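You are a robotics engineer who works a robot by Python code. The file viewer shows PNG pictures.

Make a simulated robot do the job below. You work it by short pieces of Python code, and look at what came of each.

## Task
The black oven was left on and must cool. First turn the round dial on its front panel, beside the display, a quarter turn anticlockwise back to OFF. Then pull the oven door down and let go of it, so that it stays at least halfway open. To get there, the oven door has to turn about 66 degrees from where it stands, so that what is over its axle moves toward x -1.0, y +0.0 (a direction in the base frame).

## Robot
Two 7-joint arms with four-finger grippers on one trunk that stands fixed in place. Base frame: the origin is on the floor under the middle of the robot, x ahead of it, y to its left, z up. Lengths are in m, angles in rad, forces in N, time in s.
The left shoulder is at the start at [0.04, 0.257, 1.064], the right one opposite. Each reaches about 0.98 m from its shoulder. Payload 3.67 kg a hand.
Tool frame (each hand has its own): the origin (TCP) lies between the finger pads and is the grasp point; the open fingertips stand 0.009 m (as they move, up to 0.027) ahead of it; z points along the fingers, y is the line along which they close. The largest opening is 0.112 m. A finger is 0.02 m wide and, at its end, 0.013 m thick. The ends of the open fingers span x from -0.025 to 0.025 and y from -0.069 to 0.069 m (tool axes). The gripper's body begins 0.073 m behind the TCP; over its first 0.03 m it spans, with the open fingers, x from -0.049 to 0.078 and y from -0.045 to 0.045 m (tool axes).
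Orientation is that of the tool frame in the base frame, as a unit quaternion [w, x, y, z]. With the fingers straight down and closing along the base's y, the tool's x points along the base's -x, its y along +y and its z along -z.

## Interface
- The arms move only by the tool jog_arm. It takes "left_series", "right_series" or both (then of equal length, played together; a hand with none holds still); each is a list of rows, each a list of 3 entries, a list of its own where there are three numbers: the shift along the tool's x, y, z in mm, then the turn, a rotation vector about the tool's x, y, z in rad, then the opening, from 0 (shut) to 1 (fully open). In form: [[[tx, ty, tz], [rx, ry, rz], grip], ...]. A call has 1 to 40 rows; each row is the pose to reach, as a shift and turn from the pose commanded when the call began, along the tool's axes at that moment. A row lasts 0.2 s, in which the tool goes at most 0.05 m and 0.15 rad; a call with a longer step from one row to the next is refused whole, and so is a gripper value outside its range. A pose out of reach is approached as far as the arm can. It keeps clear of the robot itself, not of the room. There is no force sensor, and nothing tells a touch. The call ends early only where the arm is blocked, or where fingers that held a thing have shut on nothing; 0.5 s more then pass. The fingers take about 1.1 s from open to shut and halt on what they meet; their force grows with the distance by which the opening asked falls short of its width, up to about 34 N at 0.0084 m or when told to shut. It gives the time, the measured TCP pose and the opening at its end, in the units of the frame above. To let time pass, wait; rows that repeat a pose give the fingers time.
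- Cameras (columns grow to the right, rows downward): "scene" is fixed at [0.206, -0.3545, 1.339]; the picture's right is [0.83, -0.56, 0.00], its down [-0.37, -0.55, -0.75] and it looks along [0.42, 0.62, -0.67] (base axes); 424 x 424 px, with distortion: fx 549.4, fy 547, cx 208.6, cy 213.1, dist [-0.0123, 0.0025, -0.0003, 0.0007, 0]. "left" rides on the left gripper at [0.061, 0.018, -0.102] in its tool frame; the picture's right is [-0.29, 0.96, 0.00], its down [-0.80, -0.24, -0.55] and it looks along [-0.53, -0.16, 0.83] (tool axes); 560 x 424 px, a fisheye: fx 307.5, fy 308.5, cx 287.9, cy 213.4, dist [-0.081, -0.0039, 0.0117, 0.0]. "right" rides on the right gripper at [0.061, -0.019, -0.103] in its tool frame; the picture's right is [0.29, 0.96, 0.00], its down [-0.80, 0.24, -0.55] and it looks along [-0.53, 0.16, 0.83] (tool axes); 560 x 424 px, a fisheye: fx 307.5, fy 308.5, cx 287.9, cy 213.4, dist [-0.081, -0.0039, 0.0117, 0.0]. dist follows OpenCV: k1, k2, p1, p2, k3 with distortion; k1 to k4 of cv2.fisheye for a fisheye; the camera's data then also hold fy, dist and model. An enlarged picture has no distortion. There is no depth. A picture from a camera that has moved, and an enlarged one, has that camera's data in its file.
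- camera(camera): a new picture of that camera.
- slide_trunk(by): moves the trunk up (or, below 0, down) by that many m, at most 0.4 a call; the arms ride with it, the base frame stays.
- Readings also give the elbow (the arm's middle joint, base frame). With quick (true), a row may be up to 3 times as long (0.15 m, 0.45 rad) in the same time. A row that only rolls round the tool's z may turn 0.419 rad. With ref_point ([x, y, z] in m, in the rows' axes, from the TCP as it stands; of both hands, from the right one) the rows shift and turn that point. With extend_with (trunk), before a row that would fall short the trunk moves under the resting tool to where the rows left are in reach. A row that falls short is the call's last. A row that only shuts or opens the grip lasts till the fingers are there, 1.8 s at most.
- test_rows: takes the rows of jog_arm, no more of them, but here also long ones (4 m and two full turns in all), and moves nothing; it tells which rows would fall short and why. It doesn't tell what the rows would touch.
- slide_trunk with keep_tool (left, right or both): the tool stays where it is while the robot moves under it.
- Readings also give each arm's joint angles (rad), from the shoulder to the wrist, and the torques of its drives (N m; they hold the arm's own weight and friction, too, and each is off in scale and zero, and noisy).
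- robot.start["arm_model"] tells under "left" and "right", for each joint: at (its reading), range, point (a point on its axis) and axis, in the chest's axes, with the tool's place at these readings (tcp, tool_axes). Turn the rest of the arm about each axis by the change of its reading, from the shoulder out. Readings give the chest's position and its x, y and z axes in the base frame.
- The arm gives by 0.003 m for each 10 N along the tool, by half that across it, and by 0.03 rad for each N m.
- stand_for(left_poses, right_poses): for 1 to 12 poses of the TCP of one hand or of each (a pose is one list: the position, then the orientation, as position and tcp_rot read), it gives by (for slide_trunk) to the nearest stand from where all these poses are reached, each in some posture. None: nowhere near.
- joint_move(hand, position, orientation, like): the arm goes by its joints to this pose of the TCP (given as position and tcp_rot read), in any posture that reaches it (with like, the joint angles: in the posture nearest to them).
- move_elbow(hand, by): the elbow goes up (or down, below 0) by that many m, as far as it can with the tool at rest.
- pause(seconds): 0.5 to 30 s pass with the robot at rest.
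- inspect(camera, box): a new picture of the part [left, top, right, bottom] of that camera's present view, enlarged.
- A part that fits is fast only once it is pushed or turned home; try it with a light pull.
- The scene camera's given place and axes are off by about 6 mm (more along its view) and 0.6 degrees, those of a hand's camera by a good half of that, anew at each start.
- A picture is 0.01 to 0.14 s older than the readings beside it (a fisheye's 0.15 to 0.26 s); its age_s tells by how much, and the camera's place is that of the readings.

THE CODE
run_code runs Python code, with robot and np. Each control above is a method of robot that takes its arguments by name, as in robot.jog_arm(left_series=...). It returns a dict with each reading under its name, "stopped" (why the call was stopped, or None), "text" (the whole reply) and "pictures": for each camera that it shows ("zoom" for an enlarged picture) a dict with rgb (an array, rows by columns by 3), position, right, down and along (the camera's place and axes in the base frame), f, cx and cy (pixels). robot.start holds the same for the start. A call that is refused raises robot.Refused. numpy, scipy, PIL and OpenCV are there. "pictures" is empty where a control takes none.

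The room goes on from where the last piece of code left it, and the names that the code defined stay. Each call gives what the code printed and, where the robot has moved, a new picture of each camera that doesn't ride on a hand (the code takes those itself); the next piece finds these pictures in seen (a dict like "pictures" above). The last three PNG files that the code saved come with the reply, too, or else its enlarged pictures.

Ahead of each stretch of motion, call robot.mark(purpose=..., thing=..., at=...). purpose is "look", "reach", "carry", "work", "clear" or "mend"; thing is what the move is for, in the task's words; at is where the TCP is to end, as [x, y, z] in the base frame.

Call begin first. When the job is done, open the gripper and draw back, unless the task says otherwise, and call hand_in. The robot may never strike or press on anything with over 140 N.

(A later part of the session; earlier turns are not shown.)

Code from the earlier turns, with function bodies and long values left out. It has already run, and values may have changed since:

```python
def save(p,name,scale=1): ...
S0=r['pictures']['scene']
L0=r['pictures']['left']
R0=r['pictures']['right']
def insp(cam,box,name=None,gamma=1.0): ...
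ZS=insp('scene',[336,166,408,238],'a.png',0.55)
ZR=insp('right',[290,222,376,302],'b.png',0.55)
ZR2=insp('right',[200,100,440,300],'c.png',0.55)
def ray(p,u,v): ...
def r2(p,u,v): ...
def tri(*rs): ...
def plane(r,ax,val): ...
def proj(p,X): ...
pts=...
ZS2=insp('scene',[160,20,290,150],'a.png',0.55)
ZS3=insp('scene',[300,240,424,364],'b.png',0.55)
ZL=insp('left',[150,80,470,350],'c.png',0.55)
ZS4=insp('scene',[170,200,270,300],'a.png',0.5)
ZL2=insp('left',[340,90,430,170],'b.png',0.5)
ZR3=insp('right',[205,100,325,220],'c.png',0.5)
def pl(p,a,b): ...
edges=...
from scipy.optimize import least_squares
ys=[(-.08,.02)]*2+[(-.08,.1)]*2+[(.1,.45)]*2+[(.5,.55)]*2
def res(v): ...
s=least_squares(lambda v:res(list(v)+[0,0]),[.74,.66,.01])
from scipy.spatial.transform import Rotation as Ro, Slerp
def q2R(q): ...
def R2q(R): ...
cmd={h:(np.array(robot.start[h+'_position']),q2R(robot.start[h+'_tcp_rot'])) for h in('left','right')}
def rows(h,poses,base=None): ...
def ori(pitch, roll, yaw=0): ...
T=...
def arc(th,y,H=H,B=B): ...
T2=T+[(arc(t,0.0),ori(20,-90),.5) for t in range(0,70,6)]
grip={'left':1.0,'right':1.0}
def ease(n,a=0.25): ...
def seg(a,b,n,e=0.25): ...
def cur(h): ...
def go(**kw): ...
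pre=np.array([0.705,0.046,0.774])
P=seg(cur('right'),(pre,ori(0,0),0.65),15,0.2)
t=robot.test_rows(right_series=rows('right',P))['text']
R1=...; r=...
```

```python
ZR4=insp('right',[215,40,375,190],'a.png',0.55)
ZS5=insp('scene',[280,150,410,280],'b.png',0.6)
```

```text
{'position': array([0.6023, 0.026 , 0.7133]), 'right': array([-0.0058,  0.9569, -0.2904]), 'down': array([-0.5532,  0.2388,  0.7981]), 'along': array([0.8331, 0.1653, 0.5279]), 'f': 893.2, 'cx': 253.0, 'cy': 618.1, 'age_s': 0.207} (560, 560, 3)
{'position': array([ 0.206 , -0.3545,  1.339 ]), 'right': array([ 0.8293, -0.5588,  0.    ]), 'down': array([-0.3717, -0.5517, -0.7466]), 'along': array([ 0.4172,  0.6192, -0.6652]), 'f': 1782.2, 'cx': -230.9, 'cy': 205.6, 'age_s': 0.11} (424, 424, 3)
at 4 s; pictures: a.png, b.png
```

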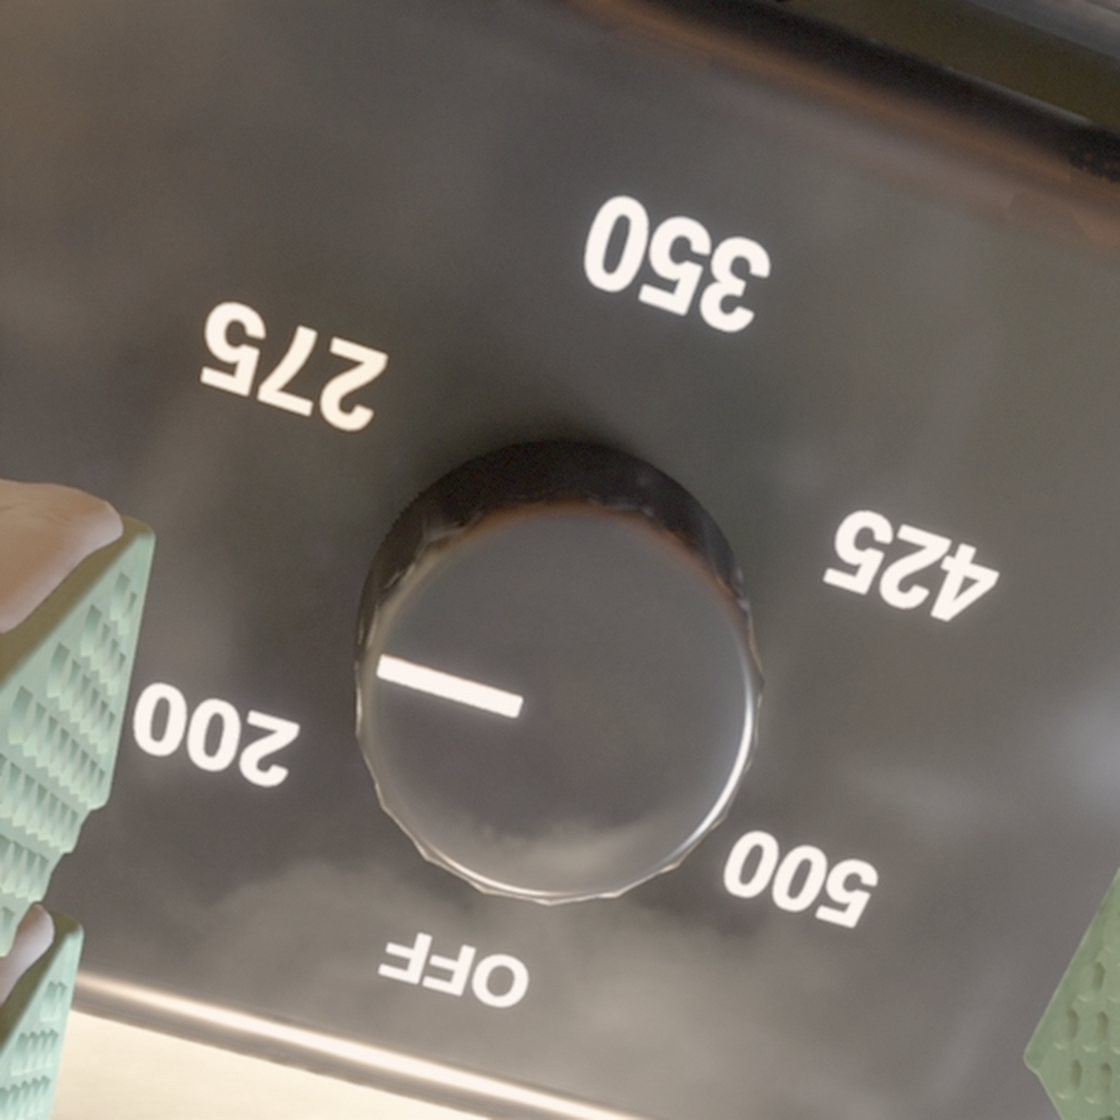

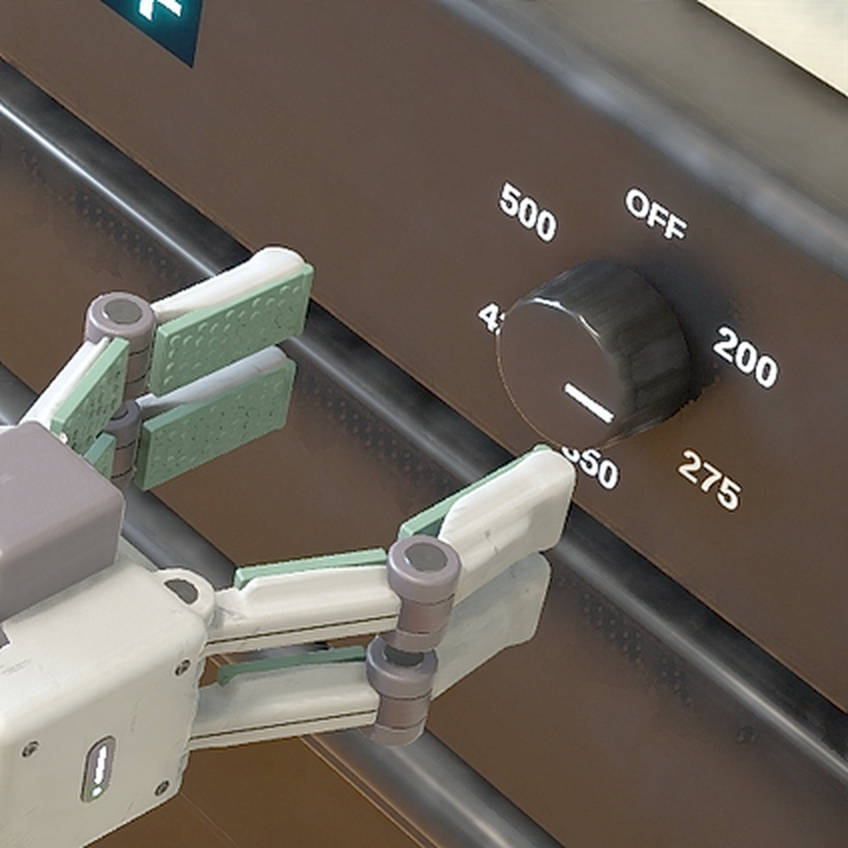

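```python
p4={'mo':(379,666),'mi':(521,708),'O':(502,981),'500m':(798,878),'500l':(751,864),'200':(213,736),'275':(352,384)}
for k,(a,b) in pts.items(): print(k,'RR',tri(r2(ZR,*b),r2(ZR4,*p4[k])),'\n    SR',tri(r2(ZS,*a),r2(ZR4,*p4[k])))
rim=[(357,725),(380,802),(425,857),(484,892),(550,904),(617,897),(680,866),(728,815),(758,735),(762,680),(735,600),(660,520),(570,497),(470,522),(385,600)]
for X in (0.768,0.772,0.776):
    Q=np.array([plane(r2(ZR4,*a),0,X) for a in rim])[:,1:]
    s=least_squares(lambda v:np.linalg.norm(Q-v[:2],axis=1)-v[2],[.045,.775,.02]);print(X,s.x,np.abs(s.fun).max())
print('tip +y upper top',tri(r2(ZS5,313,266),r2(R1,703,466)))
print('tip +y lower bottom',tri(r2(ZS5,286,422),r2(R1,781,300)))
print('tip +y lower top',tri(r2(ZS5,295,362),r2(ZR4,1026,1058)))
```

```text
mo RR (array([0.7759, 0.0303, 0.764 ]), [np.float64(0.0007273090072834224), np.float64(0.0007273090072834506)]) 
    SR (array([0.7785, 0.0309, 0.7652]), [np.float64(0.0014624418492654365), np.float64(0.0014624418492654072)])
mi RR (array([0.7756, 0.0448, 0.7639]), [np.float64(0.0010073082663868242), np.float64(0.001007308266386847)]) 
    SR (array([0.7787, 0.0453, 0.7651]), [np.float64(0.0013524694033356657), np.float64(0.0013524694033356418)])
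O RR (array([0.7998, 0.0552, 0.8036]), [np.float64(0.001408629763675473), np.float64(0.0014086297636754256)]) 
    SR (array([0.8026, 0.0556, 0.805 ]), [np.float64(0.001495022242433313), np.float64(0.001495022242433265)])
500m RR (array([0.7995, 0.0847, 0.7808]), [np.float64(0.0015491695405128768), np.float64(0.0015491695405128129)]) 
    SR (array([0.8028, 0.0857, 0.7821]), [np.float64(0.0015646212099324841), np.float64(0.001564621209932595)])
500l RR (array([0.7994, 0.0787, 0.7807]), [np.float64(0.0014672956087091698), np.float64(0.0014672956087092358)]) 
    SR (array([0.8029, 0.0796, 0.782 ]), [np.float64(0.0014877451033799465), np.float64(0.0014877451033799072)])
200 RR (array([0.7996, 0.0149, 0.7837]), [np.float64(0.0006252047808557974), np.float64(0.0006252047808557469)]) 
    SR (array([0.8016, 0.0153, 0.7849]), [np.float64(0.0013474203081948889), np.float64(0.001347420308194868)])
275 RR (array([0.7991, 0.0209, 0.7443]), [np.float64(0.0006079046984170354), np.float64(0.0006079046984170175)]) 
    SR (array([0.8017, 0.0216, 0.7453]), [np.float64(0.0015430629756646652), np.float64(0.0015430629756646166)])
0.768 [0.0466 0.761  0.019 ] 0.00023142235346704926
0.772 [0.0471 0.7621 0.0194] 0.00023700888378884802
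0.776 [0.0476 0.7633 0.0199] 0.00024259541944283633
tip +y upper top (array([0.7297, 0.0886, 0.7969]), [np.float64(0.0014197807286592905), np.float64(0.0014197807286592966)])
tip +y lower bottom (array([0.7297, 0.0881, 0.747 ]), [np.float64(0.0013516773601861115), np.float64(0.001351677360186065)])
tip +y lower top (array([0.7298, 0.0883, 0.7663]), [np.float64(0.0017799535730869099), np.float64(0.0017799535730866926)])
at 4 s; pictures: none, as the robot has not moved
```

```python
for X in (0.726,0.729):
    print(X,[plane(r2(ZR4,*a),0,X) for a in [(155,535),(107,805),(82,930),(1026,1058)]])
    print(X,[plane(r2(ZS5,*a),0,X) for a in [(313,266),(305,333),(295,362),(286,422),(541,445)]])
ZR5=insp('right',[180,70,440,290],'a.png',0.55)
```

```text
0.726 [array([0.726 , 0.0123, 0.7452]), array([0.726 , 0.0124, 0.7644]), array([0.726 , 0.0123, 0.7745]), array([0.726 , 0.0845, 0.764 ])]
0.726 [array([0.726 , 0.0872, 0.8002]), array([0.726 , 0.0859, 0.7802]), array([0.726 , 0.0873, 0.7699]), array([0.726 , 0.0866, 0.7508]), array([0.726 , 0.0128, 0.7987])]
0.729 [array([0.729 , 0.0119, 0.746 ]), array([0.729 , 0.0121, 0.7656]), array([0.729 , 0.0119, 0.776 ]), array([0.729 , 0.086 , 0.7653])]
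0.729 [array([0.729 , 0.0898, 0.7971]), array([0.729 , 0.0884, 0.777 ]), array([0.729 , 0.0898, 0.7667]), array([0.729 , 0.0891, 0.7474]), array([0.729 , 0.0149, 0.7956])]
{'position': array([0.6023, 0.026 , 0.7133]), 'right': array([-0.0058,  0.9569, -0.2904]), 'down': array([-0.5532,  0.2388,  0.7981]), 'along': array([0.8331, 0.1653, 0.5279]), 'f': 541.3, 'cx': 222.8, 'cy': 360.6, 'age_s': 0.207} (560, 560, 3)
at 4 s; pictures: a.png
```

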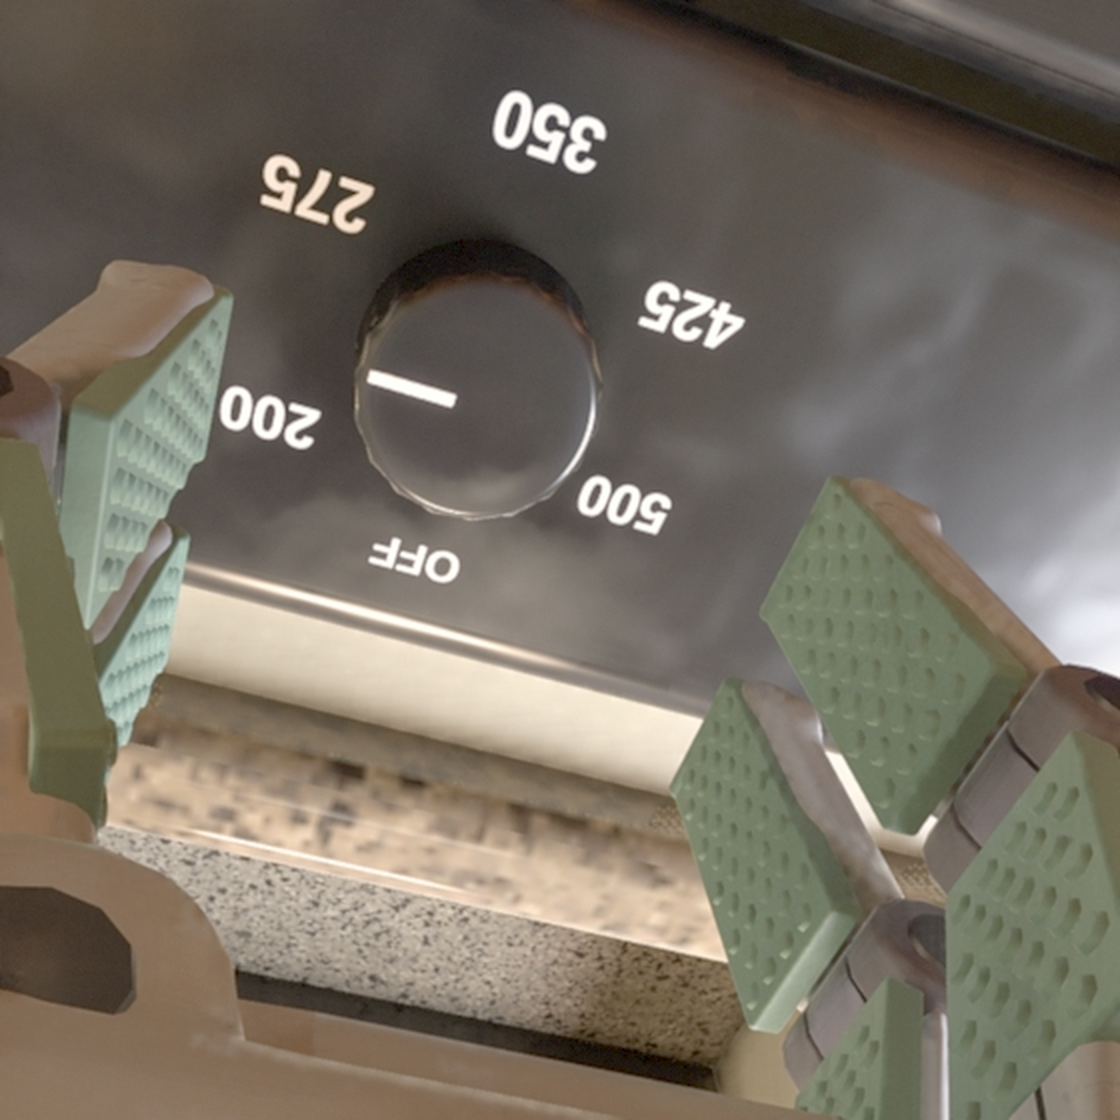

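```python
st=robot.start
poseR0=(np.array(st['right_position']),q2R(st['right_tcp_rot'])); poseL0=(np.array(st['left_position']),q2R(st['left_tcp_rot']))
poseR1=(np.array(r['right_position']),q2R(r['right_tcp_rot']))
obs=[] # (cam id, pic, uv, point key)
for k,(a,b) in pts.items(): obs+=[('S',ZS,a,k),('R',ZR,b,k),('R',ZR4,p4[k],k)]
obs+=[('R',ZR2,(435,327),'wLR'),('L',ZL,(215,477),'wLR'),('S',S0,(690,738),'wLR'),('S',ZS2,(519,554),'o'),('L',ZL,(732,690),'o'),
('S',ZS2,(777,671),'d1'),('L',ZL,(498,772),'d1'),('R',R1,(1022,443),'d1'),('S',ZS2,(766,762),'d2'),('L',ZL,(497,727),'d2'),('R',R1,(1048,398),'d2'),
('S',ZS4,(170,330),'dLL'),('L',ZL2,(667,484),'dLL'),('S',ZS4,(188,439),'sLL'),('L',ZL2,(607,453),'sLL'),('S',ZS4,(412,338),'wLL'),('L',ZL2,(250,765),'wLL'),
('S',ZS4,(294,657),'leg'),('L',ZL2,(503,466),'leg'),('R',ZR3,(424,162),'dLR'),('L',ZL,(124,461),'dLR')]
xs=[.025,.005,-.005,-.025]
fing=[]
fing+=[('R',ZR5,a,poseR1,x,-.0367,1) for a,x in zip([(232,295),(205,460),(189,537),(168,670)],xs)]
fing+=[('R',ZR5,a,poseR1,x,.0367,1) for a,x in zip([(831,477),(760,613),(727,680),(670,790)],xs)]
fing+=[('R',ZR2,a,poseR0,x,.056,0) for a,x in zip([(1041,453),(937,610),(893,684),(808,808)],xs)]
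fing+=[('R',R0,a,poseR0,x,-.056,0) for a,x in zip([(357,196),(346,283),(336,327),(331,402)],xs)]
fing+=[('S',ZS5,a,poseR1,x,.0367,1) for a,x in zip([(313,266),(305,333),(295,362),(286,422)],xs[::-1])]
fing+=[('S',ZS5,(541,445),poseR1,-.025,-.0367,1)]
fing+=[('L',ZL,a,poseL0,x,.056,0) for a,x in zip([(861,200),(865,350),(868,414),(872,532)],xs)]
fing+=[('L',ZL,a,poseL0,x,-.056,0) for a,x in zip([(51,443),(121,551),(153,602),(208,690)],xs)]
keys=sorted({o[3] for o in obs})
X0=np.array([tri(*[r2(o[1],*o[2]) for o in obs if o[3]==k])[0] for k in keys])
def corr(p,c):
    M=np.array([p['right'],p['down'],p['along']]).T
    M2=M@Ro.from_rotvec(c[3:]).as_matrix()
    q=dict(p); q.update(position=p['position']+M@c[:3],right=M2[:,0],down=M2[:,1],along=M2[:,2]); return q
def ang(p,uv,X):
    o,d=r2(p,*uv); v=X-o; return np.cross(d,v/np.linalg.norm(v))
def F(v):
    C={'S':v[:6],'R':v[6:12],'L':v[12:18]}; zt=v[18:20]; X=v[20:].reshape(-1,3); out=[]
    for c,p,uv,k in obs: out+=list(ang(corr(p,C[c]),uv,X[keys.index(k)])/(0.001 if c=='S' else 0.003))
    for c,p,uv,ps,x,y,i in fing: out+=list(ang(corr(p,C[c]),uv,ps[0]+ps[1].apply([x,y,zt[i]]))/(0.0015 if c=='S' else 0.006))
    out+=list(v[:3]/.005)+list(v[3:6]/.008)+list(v[6:9]/.003)+list(v[9:12]/.005)+list(v[12:15]/.003)+list(v[15:18]/.005)
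    out+=[(zt[0]-.009)/.001,(zt[1]-.022)/.003,X[keys.index('leg')][2]/.003]
    return np.array(out)
s=least_squares(F,np.r_[np.zeros(18),.009,.022,X0.ravel()],x_scale=.003)
C={'S':s.x[:6],'R':s.x[6:12],'L':s.x[12:18]};print(C,s.x[18:20],np.sqrt(np.mean(s.fun**2)),np.abs(s.fun).max())
XP=dict(zip(keys,s.x[20:].reshape(-1,3)))
for k in keys:print(k,XP[k])
X=(XP['mo'][0]+XP['mi'][0])/2+.001
Q=np.array([plane(r2(corr(ZR4,C['R']),*a),0,X) for a in rim])[:,1:]
s2=least_squares(lambda v:np.linalg.norm(Q-v[:2],axis=1)-v[2],[.045,.775,.02]);print(X,s2.x)
cS=lambda p:corr(p,C['S']);cR=lambda p:corr(p,C['R']);cL=lambda p:corr(p,C['L'])
edges=[(pl(cR(ZR3),(560,604),(1118,753)),1),(pl(cR(ZR3),(522,724),(1118,880)),-1),
       (pl(cS(ZS3),(30,0),(620,531)),1),(pl(cS(ZS3),(140,0),(683,467)),-1),
       (pl(cL(ZL),(160,603),(865,426)),1),(pl(cL(ZL),(180,633),(867,460)),-1),
       (pl(cS(ZS2),(125,722),(272,847)),1),(pl(cS(ZS2),(190,700),(358,847)),-1)]
s3=least_squares(res,[.74,.66,.01,0,0]);print(s3.x,np.array(s3.fun))
s3=least_squares(lambda v:res(list(v)+[0,0]),[.74,.66,.01]);print(s3.x,np.array(s3.fun))
```

```text
{'S': array([ 0.0027, -0.0005,  0.0007, -0.0041,  0.0017, -0.0006]), 'R': array([-0.0039,  0.002 ,  0.0012, -0.0003, -0.0028, -0.0001]), 'L': array([-0.0027,  0.0013,  0.0035, -0.0012, -0.001 ,  0.0011])} [0.0089 0.0228] 0.2762519127033914 1.299999564331934
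200 [0.8001 0.0105 0.7872]
275 [0.8002 0.0167 0.7479]
500l [0.8003 0.074  0.7842]
500m [0.8003 0.08   0.7842]
O [0.8004 0.0505 0.807 ]
d1 [0.8017 0.2883 0.7862]
d2 [0.801  0.2881 0.7564]
dLL [0.8036 0.6209 0.2113]
dLR [ 0.8012 -0.1362  0.2131]
leg [ 0.8588  0.6277 -0.    ]
mi [0.7768 0.0403 0.7675]
mo [0.777  0.026  0.7676]
o [0.8021 0.4109 0.7641]
sLL [0.8101 0.6213 0.1533]
wLL [0.8026 0.4755 0.3276]
wLR [0.7998 0.0103 0.3311]
0.7778761683010379 [0.0444 0.7674 0.0201]
[ 0.7471  0.6552  0.0102 -0.016   0.0255] [ 0.0003  0.0006 -0.0008 -0.0006  0.0004 -0.0012  0.0002  0.0002  0.0011
 -0.0008 -0.0002  0.0007 -0.0005  0.0002  0.0004  0.0001]
[0.7493 0.6524 0.0102] [-0.0002  0.0005 -0.0011 -0.0005  0.0013 -0.0007  0.0013  0.0007  0.0015
 -0.0003  0.0001  0.0009 -0.0014 -0.0008 -0.0005 -0.001 ]
at 4 s; pictures: none, as the robot has not moved
```

```python
G=np.array([0.770,0.0450,0.7673])
robot.mark(purpose='reach',thing='round dial',at=G.tolist())
P=seg(cur('right'),(G,ori(0,0),0.52),6,0.3)+[(G,ori(0,0),0.24)]
r=go(right=P)
ZR6=insp('right',[180,100,440,320],'a.png',0.55)
ZS6=insp('scene',[300,150,420,270],'b.png',0.6)
```

```text
right err [-0.0011 -0.0005 -0.0006] [-0.0042  0.0028  0.0042]
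None
t: 6.6
left_position: [0.5403, 0.3488, 0.9789]
left_tcp_rot: [-0.001, 0.0, 1.0, -0.001]
left_width: 0.112
left_joint angles: [1.319, 1.058, -0.923, 1.787, 1.536, -2.012, 0.682]
left_joint torques: [23.65, 3.36, 12.63, 0.48, -0.04, -0.16, 0.07]
left_elbow: [0.2339, 0.5494, 1.0342]
right_position: [0.7689, 0.0445, 0.7667]
right_tcp_rot: [0.706, -0.003, 0.708, 0.0]
right_width: 0.0409
right_joint angles: [1.157, 0.162, -1.737, 1.21, -0.478, -1.166, 1.951]
right_joint torques: [28.08, -2.22, 10.74, -1.44, -1.19, -1.56, 0.37]
right_elbow: [0.3619, -0.2811, 0.9158]
right joints allow a turn about the tool's z of: [1.396, -5.411]
trunk travel left (down, up): [-0.184, 0.33]
chest position: [0.0046, 0.0024, 1.0622]
chest axes: [[1.0, 0.0001, -0.0051], [-0.0001, 1.0, -0.002], [0.0051, 0.002, 1.0]]
{'position': array([0.6672, 0.0256, 0.7061]), 'right': array([-0.0026,  0.9564, -0.292 ]), 'down': array([-0.5537,  0.2418,  0.7968]), 'along': array([0.8327, 0.1638, 0.5289]), 'f': 566.4, 'cx': 223.4, 'cy': 288.4, 'age_s': 0.2} (560, 560, 3)
{'position': array([ 0.206 , -0.3545,  1.339 ]), 'right': array([ 0.8293, -0.5588,  0.    ]), 'down': array([-0.3717, -0.5517, -0.7466]), 'along': array([ 0.4172,  0.6192, -0.6652]), 'f': 1930.0, 'cx': -320.3, 'cy': 222.7, 'age_s': 0.103} (424, 424, 3)
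at 7 s; pictures: scene, a.png, b.png
```

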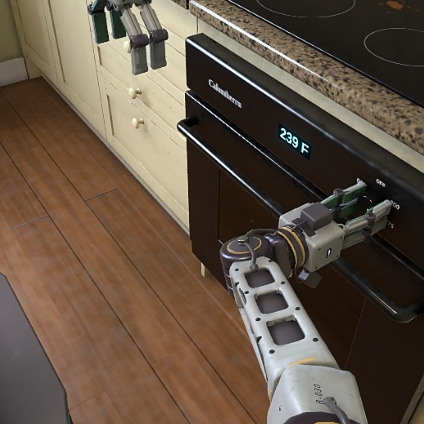

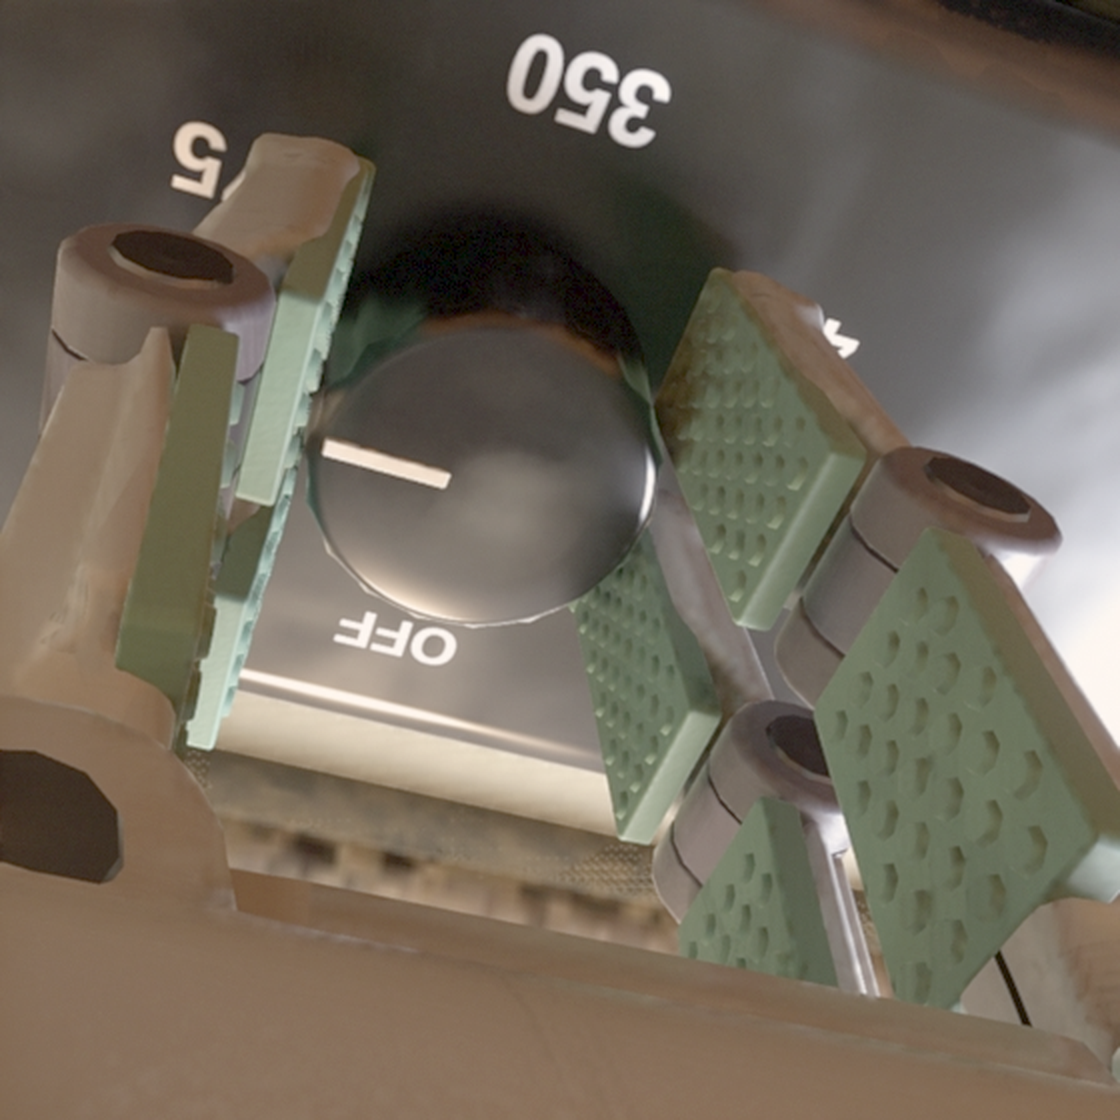

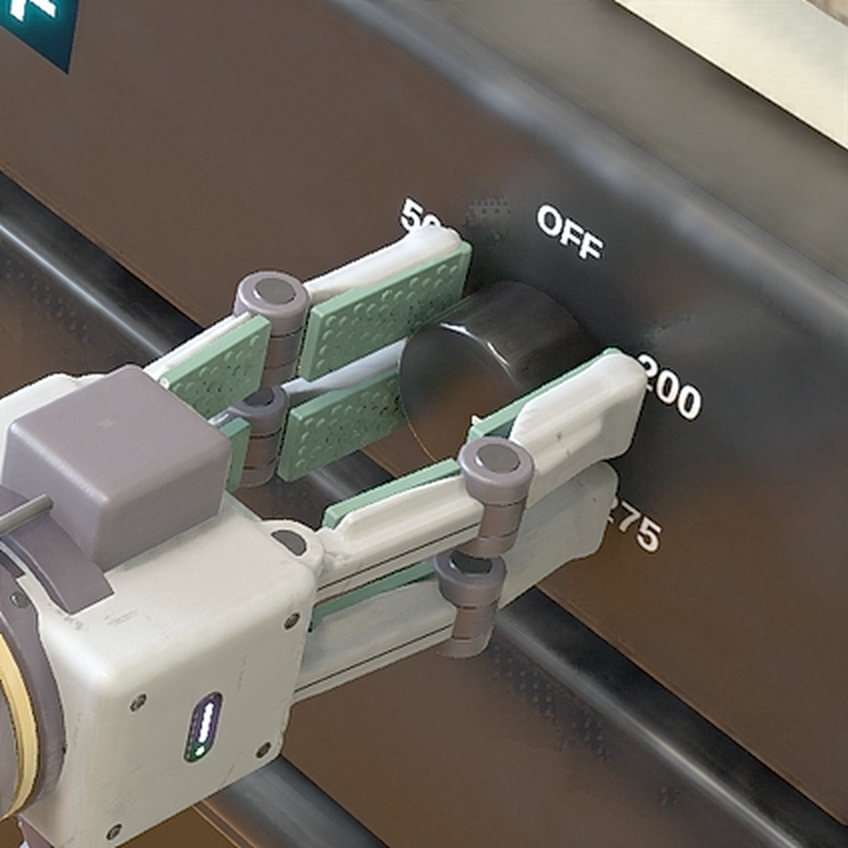

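```python
robot.mark(purpose='work',thing='round dial',at=G.tolist())
P=seg(cur('right'),(G,ori(0,-90.5),0.24),10,0.25)
r=go(right=P)
ZR7=insp('right',[180,100,440,320],'a.png',0.55)
ZS7=insp('scene',[270,110,420,260],'b.png',0.6)
```

```text
right err [-0.0013 -0.0011  0.0008] [-0.0013  0.006  -0.    ]
None
t: 8.8
left_position: [0.5404, 0.3488, 0.9787]
left_tcp_rot: [-0.001, 0.0, 1.0, -0.001]
left_width: 0.112
left_joint angles: [1.318, 1.059, -0.922, 1.789, 1.536, -2.011, 0.682]
left_joint torques: [22.81, 3.33, 13.46, 0.99, 0.03, -0.11, 0.03]
left_elbow: [0.2328, 0.551, 1.0363]
right_position: [0.7687, 0.0439, 0.7681]
right_tcp_rot: [-0.496, 0.504, -0.499, 0.501]
right_width: 0.0409
right_joint angles: [1.415, 0.072, -2.128, 1.216, -0.178, -1.244, 0.613]
right_joint torques: [28.63, -1.14, 9.97, -2.82, -1.0, -1.18, 0.45]
right_elbow: [0.3852, -0.2525, 0.989]
right joints allow a turn about the tool's z of: [2.967, -3.84]
trunk travel left (down, up): [-0.184, 0.33]
chest position: [0.005, 0.0023, 1.0627]
chest axes: [[1.0, -0.0001, -0.0054], [0.0001, 1.0, -0.0019], [0.0054, 0.0019, 1.0]]
{'position': array([ 0.6681, -0.018 ,  0.7884]), 'right': array([-0.0059, -0.2994, -0.9541]), 'down': array([-0.5553,  0.7945, -0.2459]), 'along': array([ 0.8316,  0.5284, -0.1709]), 'f': 566.4, 'cx': 223.4, 'cy': 288.4, 'age_s': 0.21} (560, 560, 3)
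{'position': array([ 0.206 , -0.3545,  1.339 ]), 'right': array([ 0.8293, -0.5588,  0.    ]), 'down': array([-0.3717, -0.5517, -0.7466]), 'along': array([ 0.4172,  0.6192, -0.6652]), 'f': 1543.8, 'cx': -171.8, 'cy': 291.3, 'age_s': 0.08} (424, 424, 3)
at 9 s; pictures: scene, a.png, b.png
```

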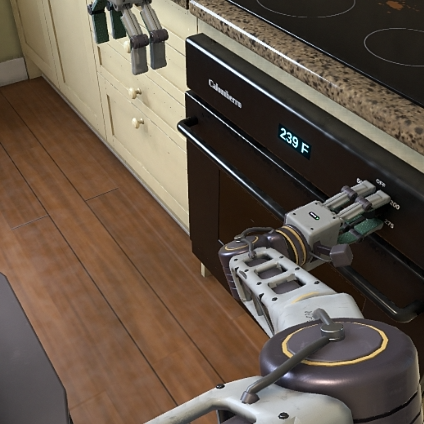

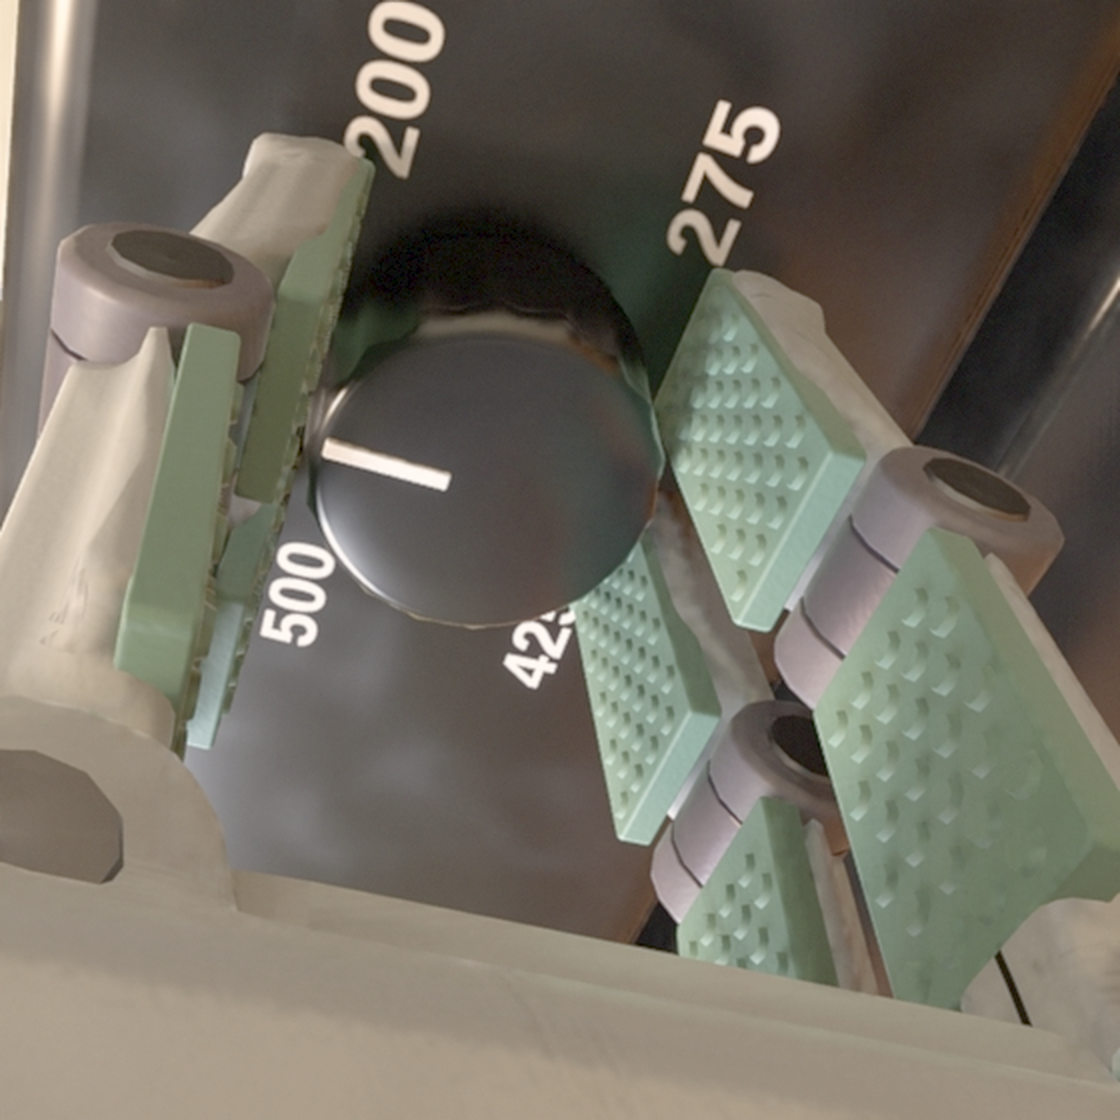

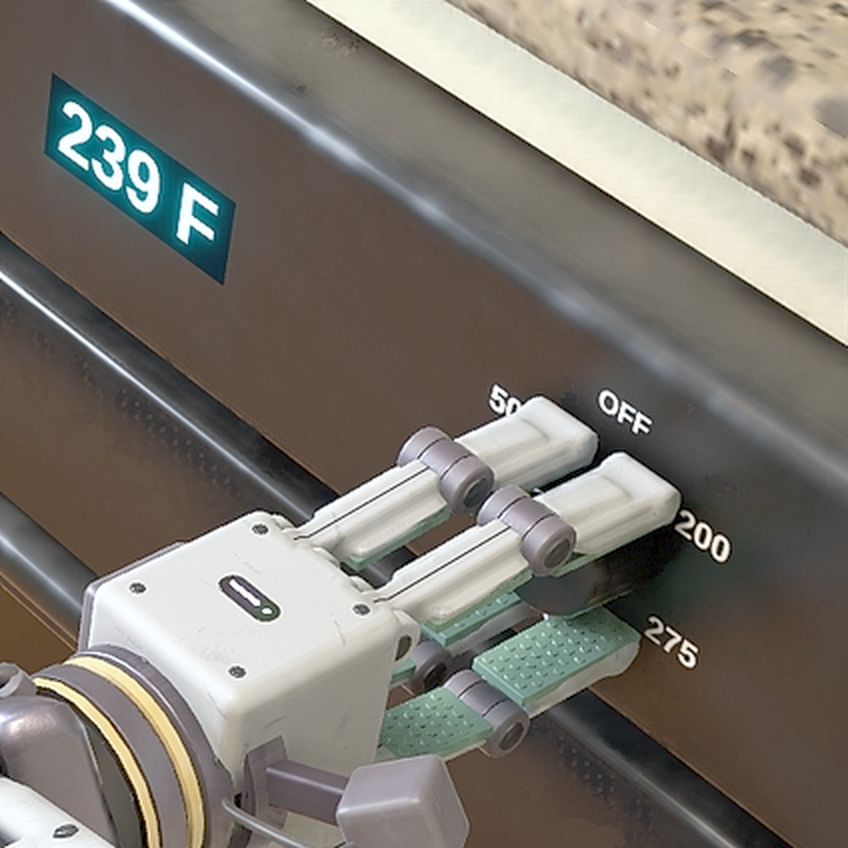

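```python
def bez(ctrl,s):
    c=[np.array(x,float) for x in ctrl]
    while len(c)>1: c=[a*(1-s)+b*s for a,b in zip(c[:-1],c[1:])]
    return c[0]
E=np.array([0.655,-0.01,0.83]); Rr=cmd['right'][1]
P=[(G,Rr,0.58)]+[(bez([G,G+[-0.09,0,0],E],s),Rr,0.58+0.42*s) for s in ease(8,0.3)]
t=robot.test_rows(right_series=rows('right',P))['text'];print(t)
if t.startswith('every'):
    robot.mark(purpose='clear',thing='round dial',at=E.tolist())
    r=go(right=P)
    R2=robot.camera(camera='right')['pictures']['right']; save(R2,'r1.png',2)
    u,v=proj(R2,np.array([0.785,0.0445,0.767]))[0]; print(u,v)
    ZR8=insp('right',[int(u-60),int(v-60),int(u+60),int(v+60)],'a.png',0.55)
    ZS8=insp('scene',[270,110,420,260],'b.png',0.6)
```

```text
every row is in reach
right err [-0.002  -0.0011  0.0007] [0.0017 0.001  0.001 ]
None
t: 11.4
left_position: [0.5404, 0.3485, 0.979]
left_tcp_rot: [-0.001, 0.0, 1.0, -0.001]
left_width: 0.112
left_joint angles: [1.319, 1.058, -0.922, 1.787, 1.536, -2.012, 0.679]
left_joint torques: [22.13, 3.46, 13.18, 1.49, -0.06, -0.16, -0.06]
left_elbow: [0.2326, 0.5514, 1.0343]
right_position: [0.653, -0.0111, 0.8307]
right_tcp_rot: [-0.498, 0.502, -0.498, 0.501]
right_width: 0.1102
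right_joint angles: [1.574, 0.342, -2.142, 1.824, -0.185, -1.534, 0.545]
right_joint torques: [23.99, -0.53, 10.89, -2.19, -1.48, -0.99, 0.72]
right_elbow: [0.3789, -0.3525, 1.049]
right joints allow a turn about the tool's z of: [3.491, -4.014]
trunk travel left (down, up): [-0.184, 0.33]
chest position: [0.0053, 0.0019, 1.0628]
chest axes: [[1.0, 0.0, -0.0047], [-0.0001, 1.0, -0.0014], [0.0047, 0.0014, 1.0]]
338.102952937736 193.4875271572268
{'position': array([ 0.5512, -0.0718,  0.8495]), 'right': array([ 0.0005, -0.2953, -0.9554]), 'down': array([-0.5568,  0.7936, -0.2455]), 'along': array([ 0.8307,  0.5321, -0.1641]), 'f': 1321.0, 'cx': 43.6, 'cy': 377.3, 'age_s': 0.202} (560, 560, 3)
{'position': array([ 0.206 , -0.3545,  1.339 ]), 'right': array([ 0.8293, -0.5588,  0.    ]), 'down': array([-0.3717, -0.5517, -0.7466]), 'along': array([ 0.4172,  0.6192, -0.6652]), 'f': 1543.8, 'cx': -171.8, 'cy': 291.3, 'age_s': 0.105} (424, 424, 3)
at 11 s; pictures: scene, r1.png, a.png, b.png
```

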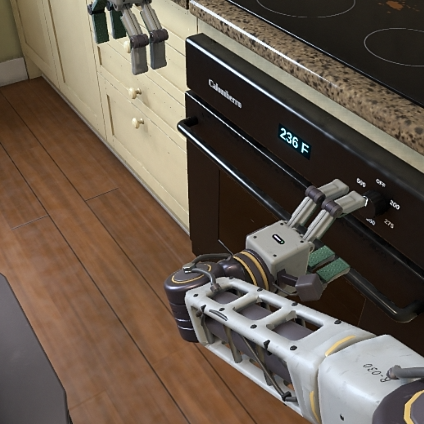

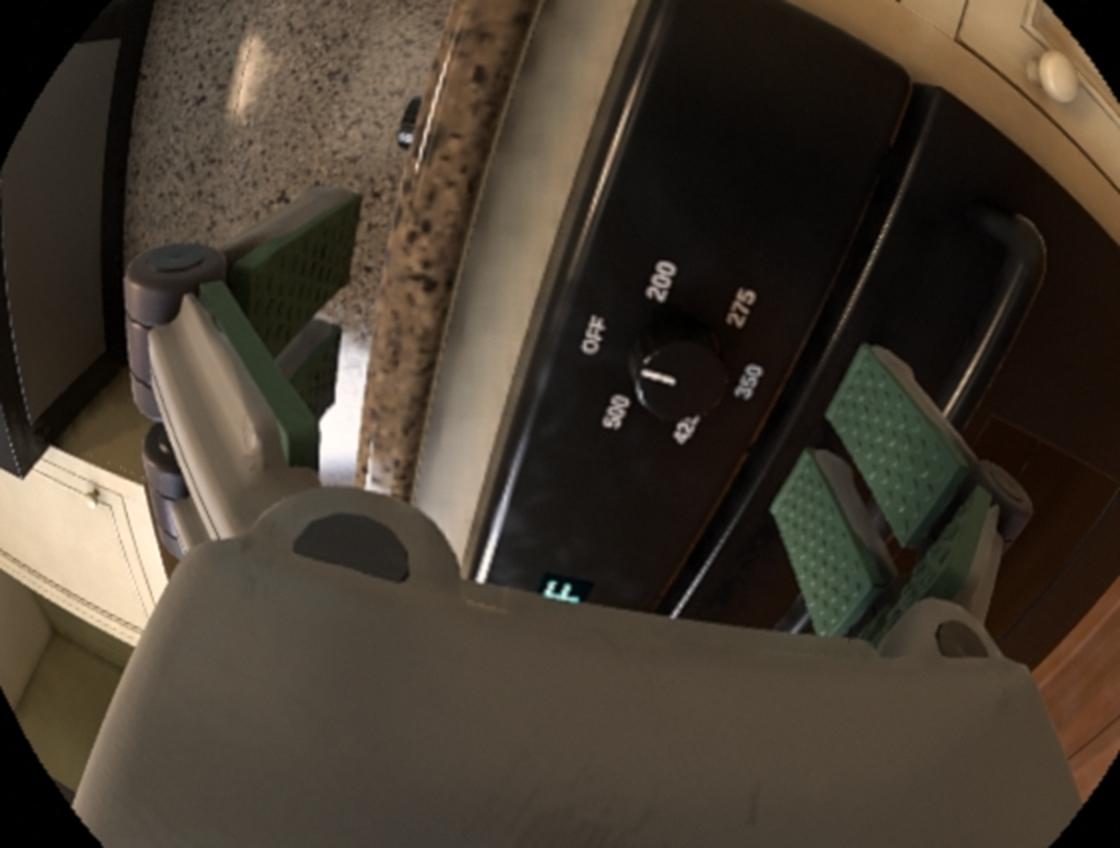

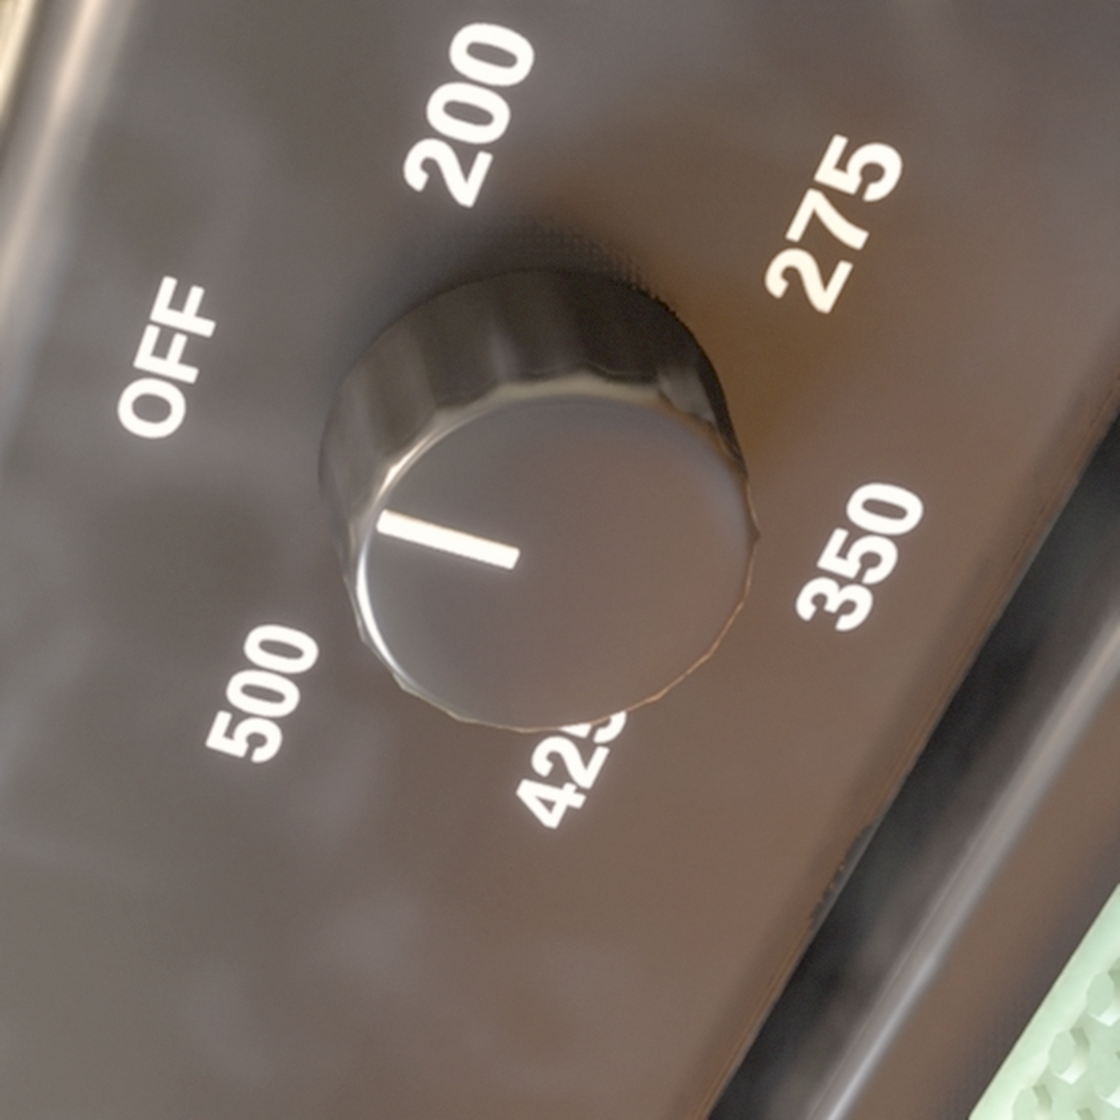

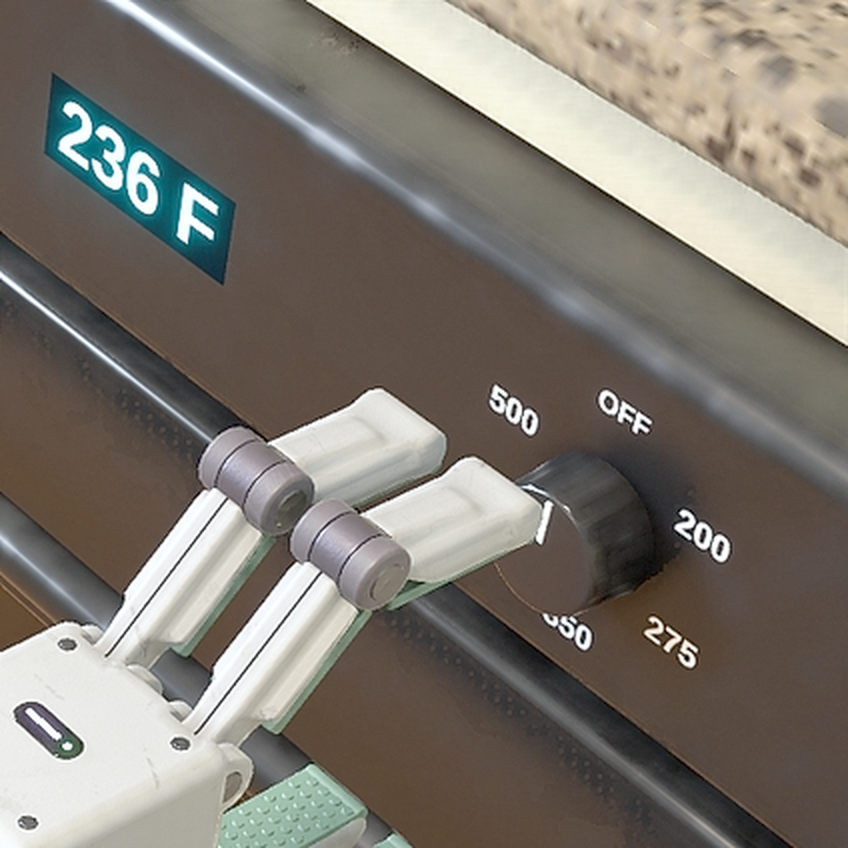

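```python
a=plane(r2(cR(ZR8),379,521),0,0.777);b=plane(r2(cR(ZR8),516,559),0,0.777);print(a,b,np.degrees(np.arctan2(-(a-b)[1],(a-b)[2])))
H=np.array([0.82,0.225]); B=np.array([0.748,0.654])
for y in (0.36,0.40,0.44,0.48):
  for pe in (10,15,20):
    ap=lambda p:ori(p,90).apply([0,0,1])
    T3=[(arc(0,y,H,B)-0.07*ap(30),ori(30,90),.5)]+[(arc(t,y,H,B),ori(30+(pe-30)*t/66,90),.5) for t in range(0,70,6)]
    e=T3[-1][0]
    T3+=[(e-0.05*ap(pe),ori(pe,90),.5),(e-0.09*ap(pe),ori(pe,90),.5),(e+[-0.10,0.02,0.12],ori(pe+15,90),.5),(e+[-0.08,0.02,0.25],ori(pe+25,90),.5)]
    print('L',y,pe,robot.test_rows(left_series=rows('left',T3))['text'])
print(e)
ZL3=insp('left',[10,0,250,150],'a.png',0.6)
```

```text
[0.777  0.0421 0.7896] [0.777  0.0421 0.7753] 0.018606905342509448
L 0.36 10 every row is in reach
L 0.36 15 every row is in reach
L 0.36 20 every row is in reach
L 0.4 10 every row is in reach
L 0.4 15 every row is in reach
L 0.4 20 every row is in reach
L 0.44 10 every row is in reach
L 0.44 15 every row is in reach
L 0.44 20 every row is in reach
L 0.48 10 every row is in reach
L 0.48 15 every row is in reach
L 0.48 20 every row is in reach
[0.3988 0.48   0.3337]
{'position': array([0.479 , 0.3675, 1.0815]), 'right': array([ 0.2885,  0.9574, -0.0018]), 'down': array([ 0.7978, -0.2394,  0.5534]), 'along': array([ 0.5295, -0.1612, -0.8328]), 'f': 277.4, 'cx': 594.9, 'cy': 594.9, 'age_s': 0.227} (560, 560, 3)
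at 11 s; pictures: scene, a.png
```

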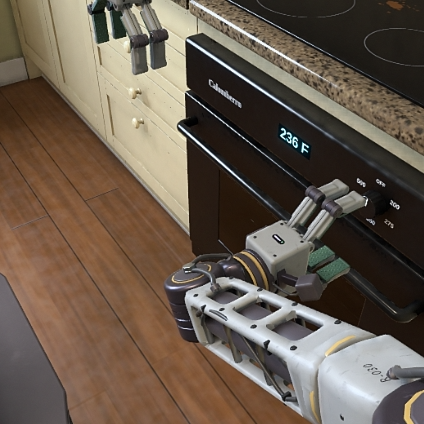

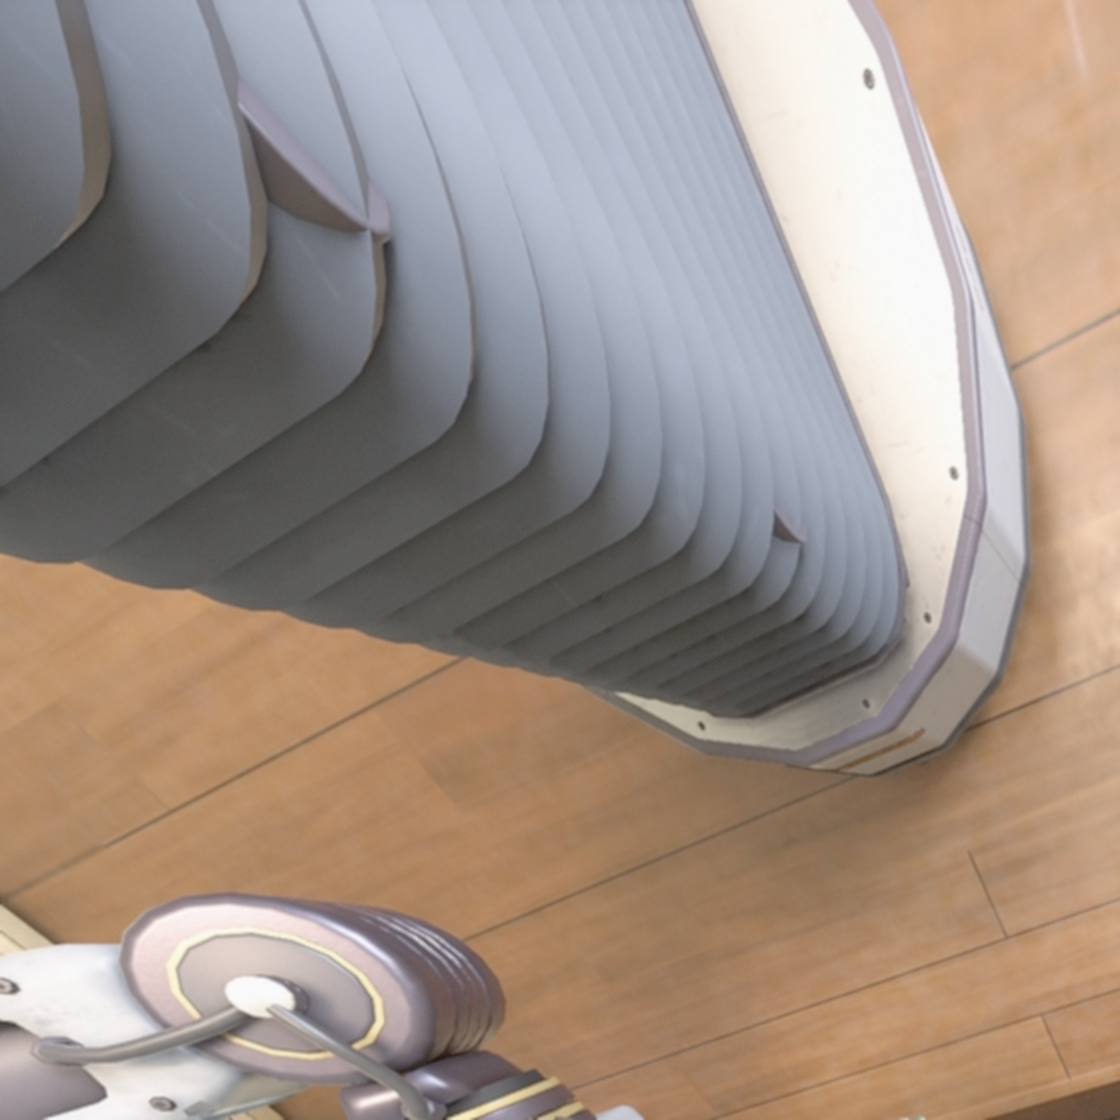

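```python
Y=0.40
preL=arc(0,Y,H,B)-0.06*ap(30)
P=seg(cur('left'),(preL,ori(30,90),0.5),16,0.2)
t=robot.test_rows(left_series=rows('left',P))['text'];print(t)
if t.startswith('every'):
    robot.mark(purpose='reach',thing='oven door handle',at=arc(0,Y,H,B).tolist())
    r=go(left=P)
    L1=robot.camera(camera='left')['pictures']['left']; save(L1,'l1.png',2)
    ZL4=insp('left',[120,40,420,320],'a.png',0.55)
    ZS9=insp('scene',[130,70,290,230],'b.png',0.6)
```

```text
every row is in reach
left err [-0.      0.0003  0.0021] [-0.0007  0.0015  0.0012]
None
t: 16.0
left_position: [0.696, 0.4003, 0.6861]
left_tcp_rot: [0.353, 0.612, 0.613, 0.353]
left_width: 0.0553
left_joint angles: [0.892, 1.166, -1.375, 1.688, 0.042, -0.52, -0.115]
left_joint torques: [21.14, 9.66, 14.26, 3.4, -0.86, 0.11, -0.03]
left_elbow: [0.1777, 0.5674, 0.9645]
right_position: [0.6529, -0.0108, 0.8303]
right_tcp_rot: [-0.498, 0.501, -0.498, 0.502]
right_width: 0.1102
right_joint angles: [1.573, 0.34, -2.142, 1.822, -0.185, -1.534, 0.546]
right_joint torques: [24.74, 0.27, 11.27, -1.97, -1.25, -0.91, 0.53]
right_elbow: [0.3808, -0.3485, 1.0437]
left joints allow a turn about the tool's z of: [3.665, -5.061]
trunk travel left (down, up): [-0.184, 0.33]
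chest position: [0.0052, 0.0021, 1.0628]
chest axes: [[1.0, 0.0, -0.0046], [0.0, 1.0, -0.0015], [0.0046, 0.0015, 1.0]]
{'position': array([0.6158, 0.4618, 0.753 ]), 'right': array([ 0.4801, -0.2893,  0.8282]), 'down': array([-0.5988, -0.798 ,  0.0684]), 'along': array([ 0.641 , -0.5287, -0.5563]), 'f': 426.5, 'cx': 323.4, 'cy': 356.0, 'age_s': 0.239} (560, 560, 3)
{'position': array([ 0.206 , -0.3545,  1.339 ]), 'right': array([ 0.8293, -0.5588,  0.    ]), 'down': array([-0.3717, -0.5517, -0.7466]), 'along': array([ 0.4172,  0.6192, -0.6652]), 'f': 1447.8, 'cx': 208.4, 'cy': 379.2, 'age_s': 0.084} (424, 424, 3)
at 16 s; pictures: scene, l1.png, a.png, b.png
```

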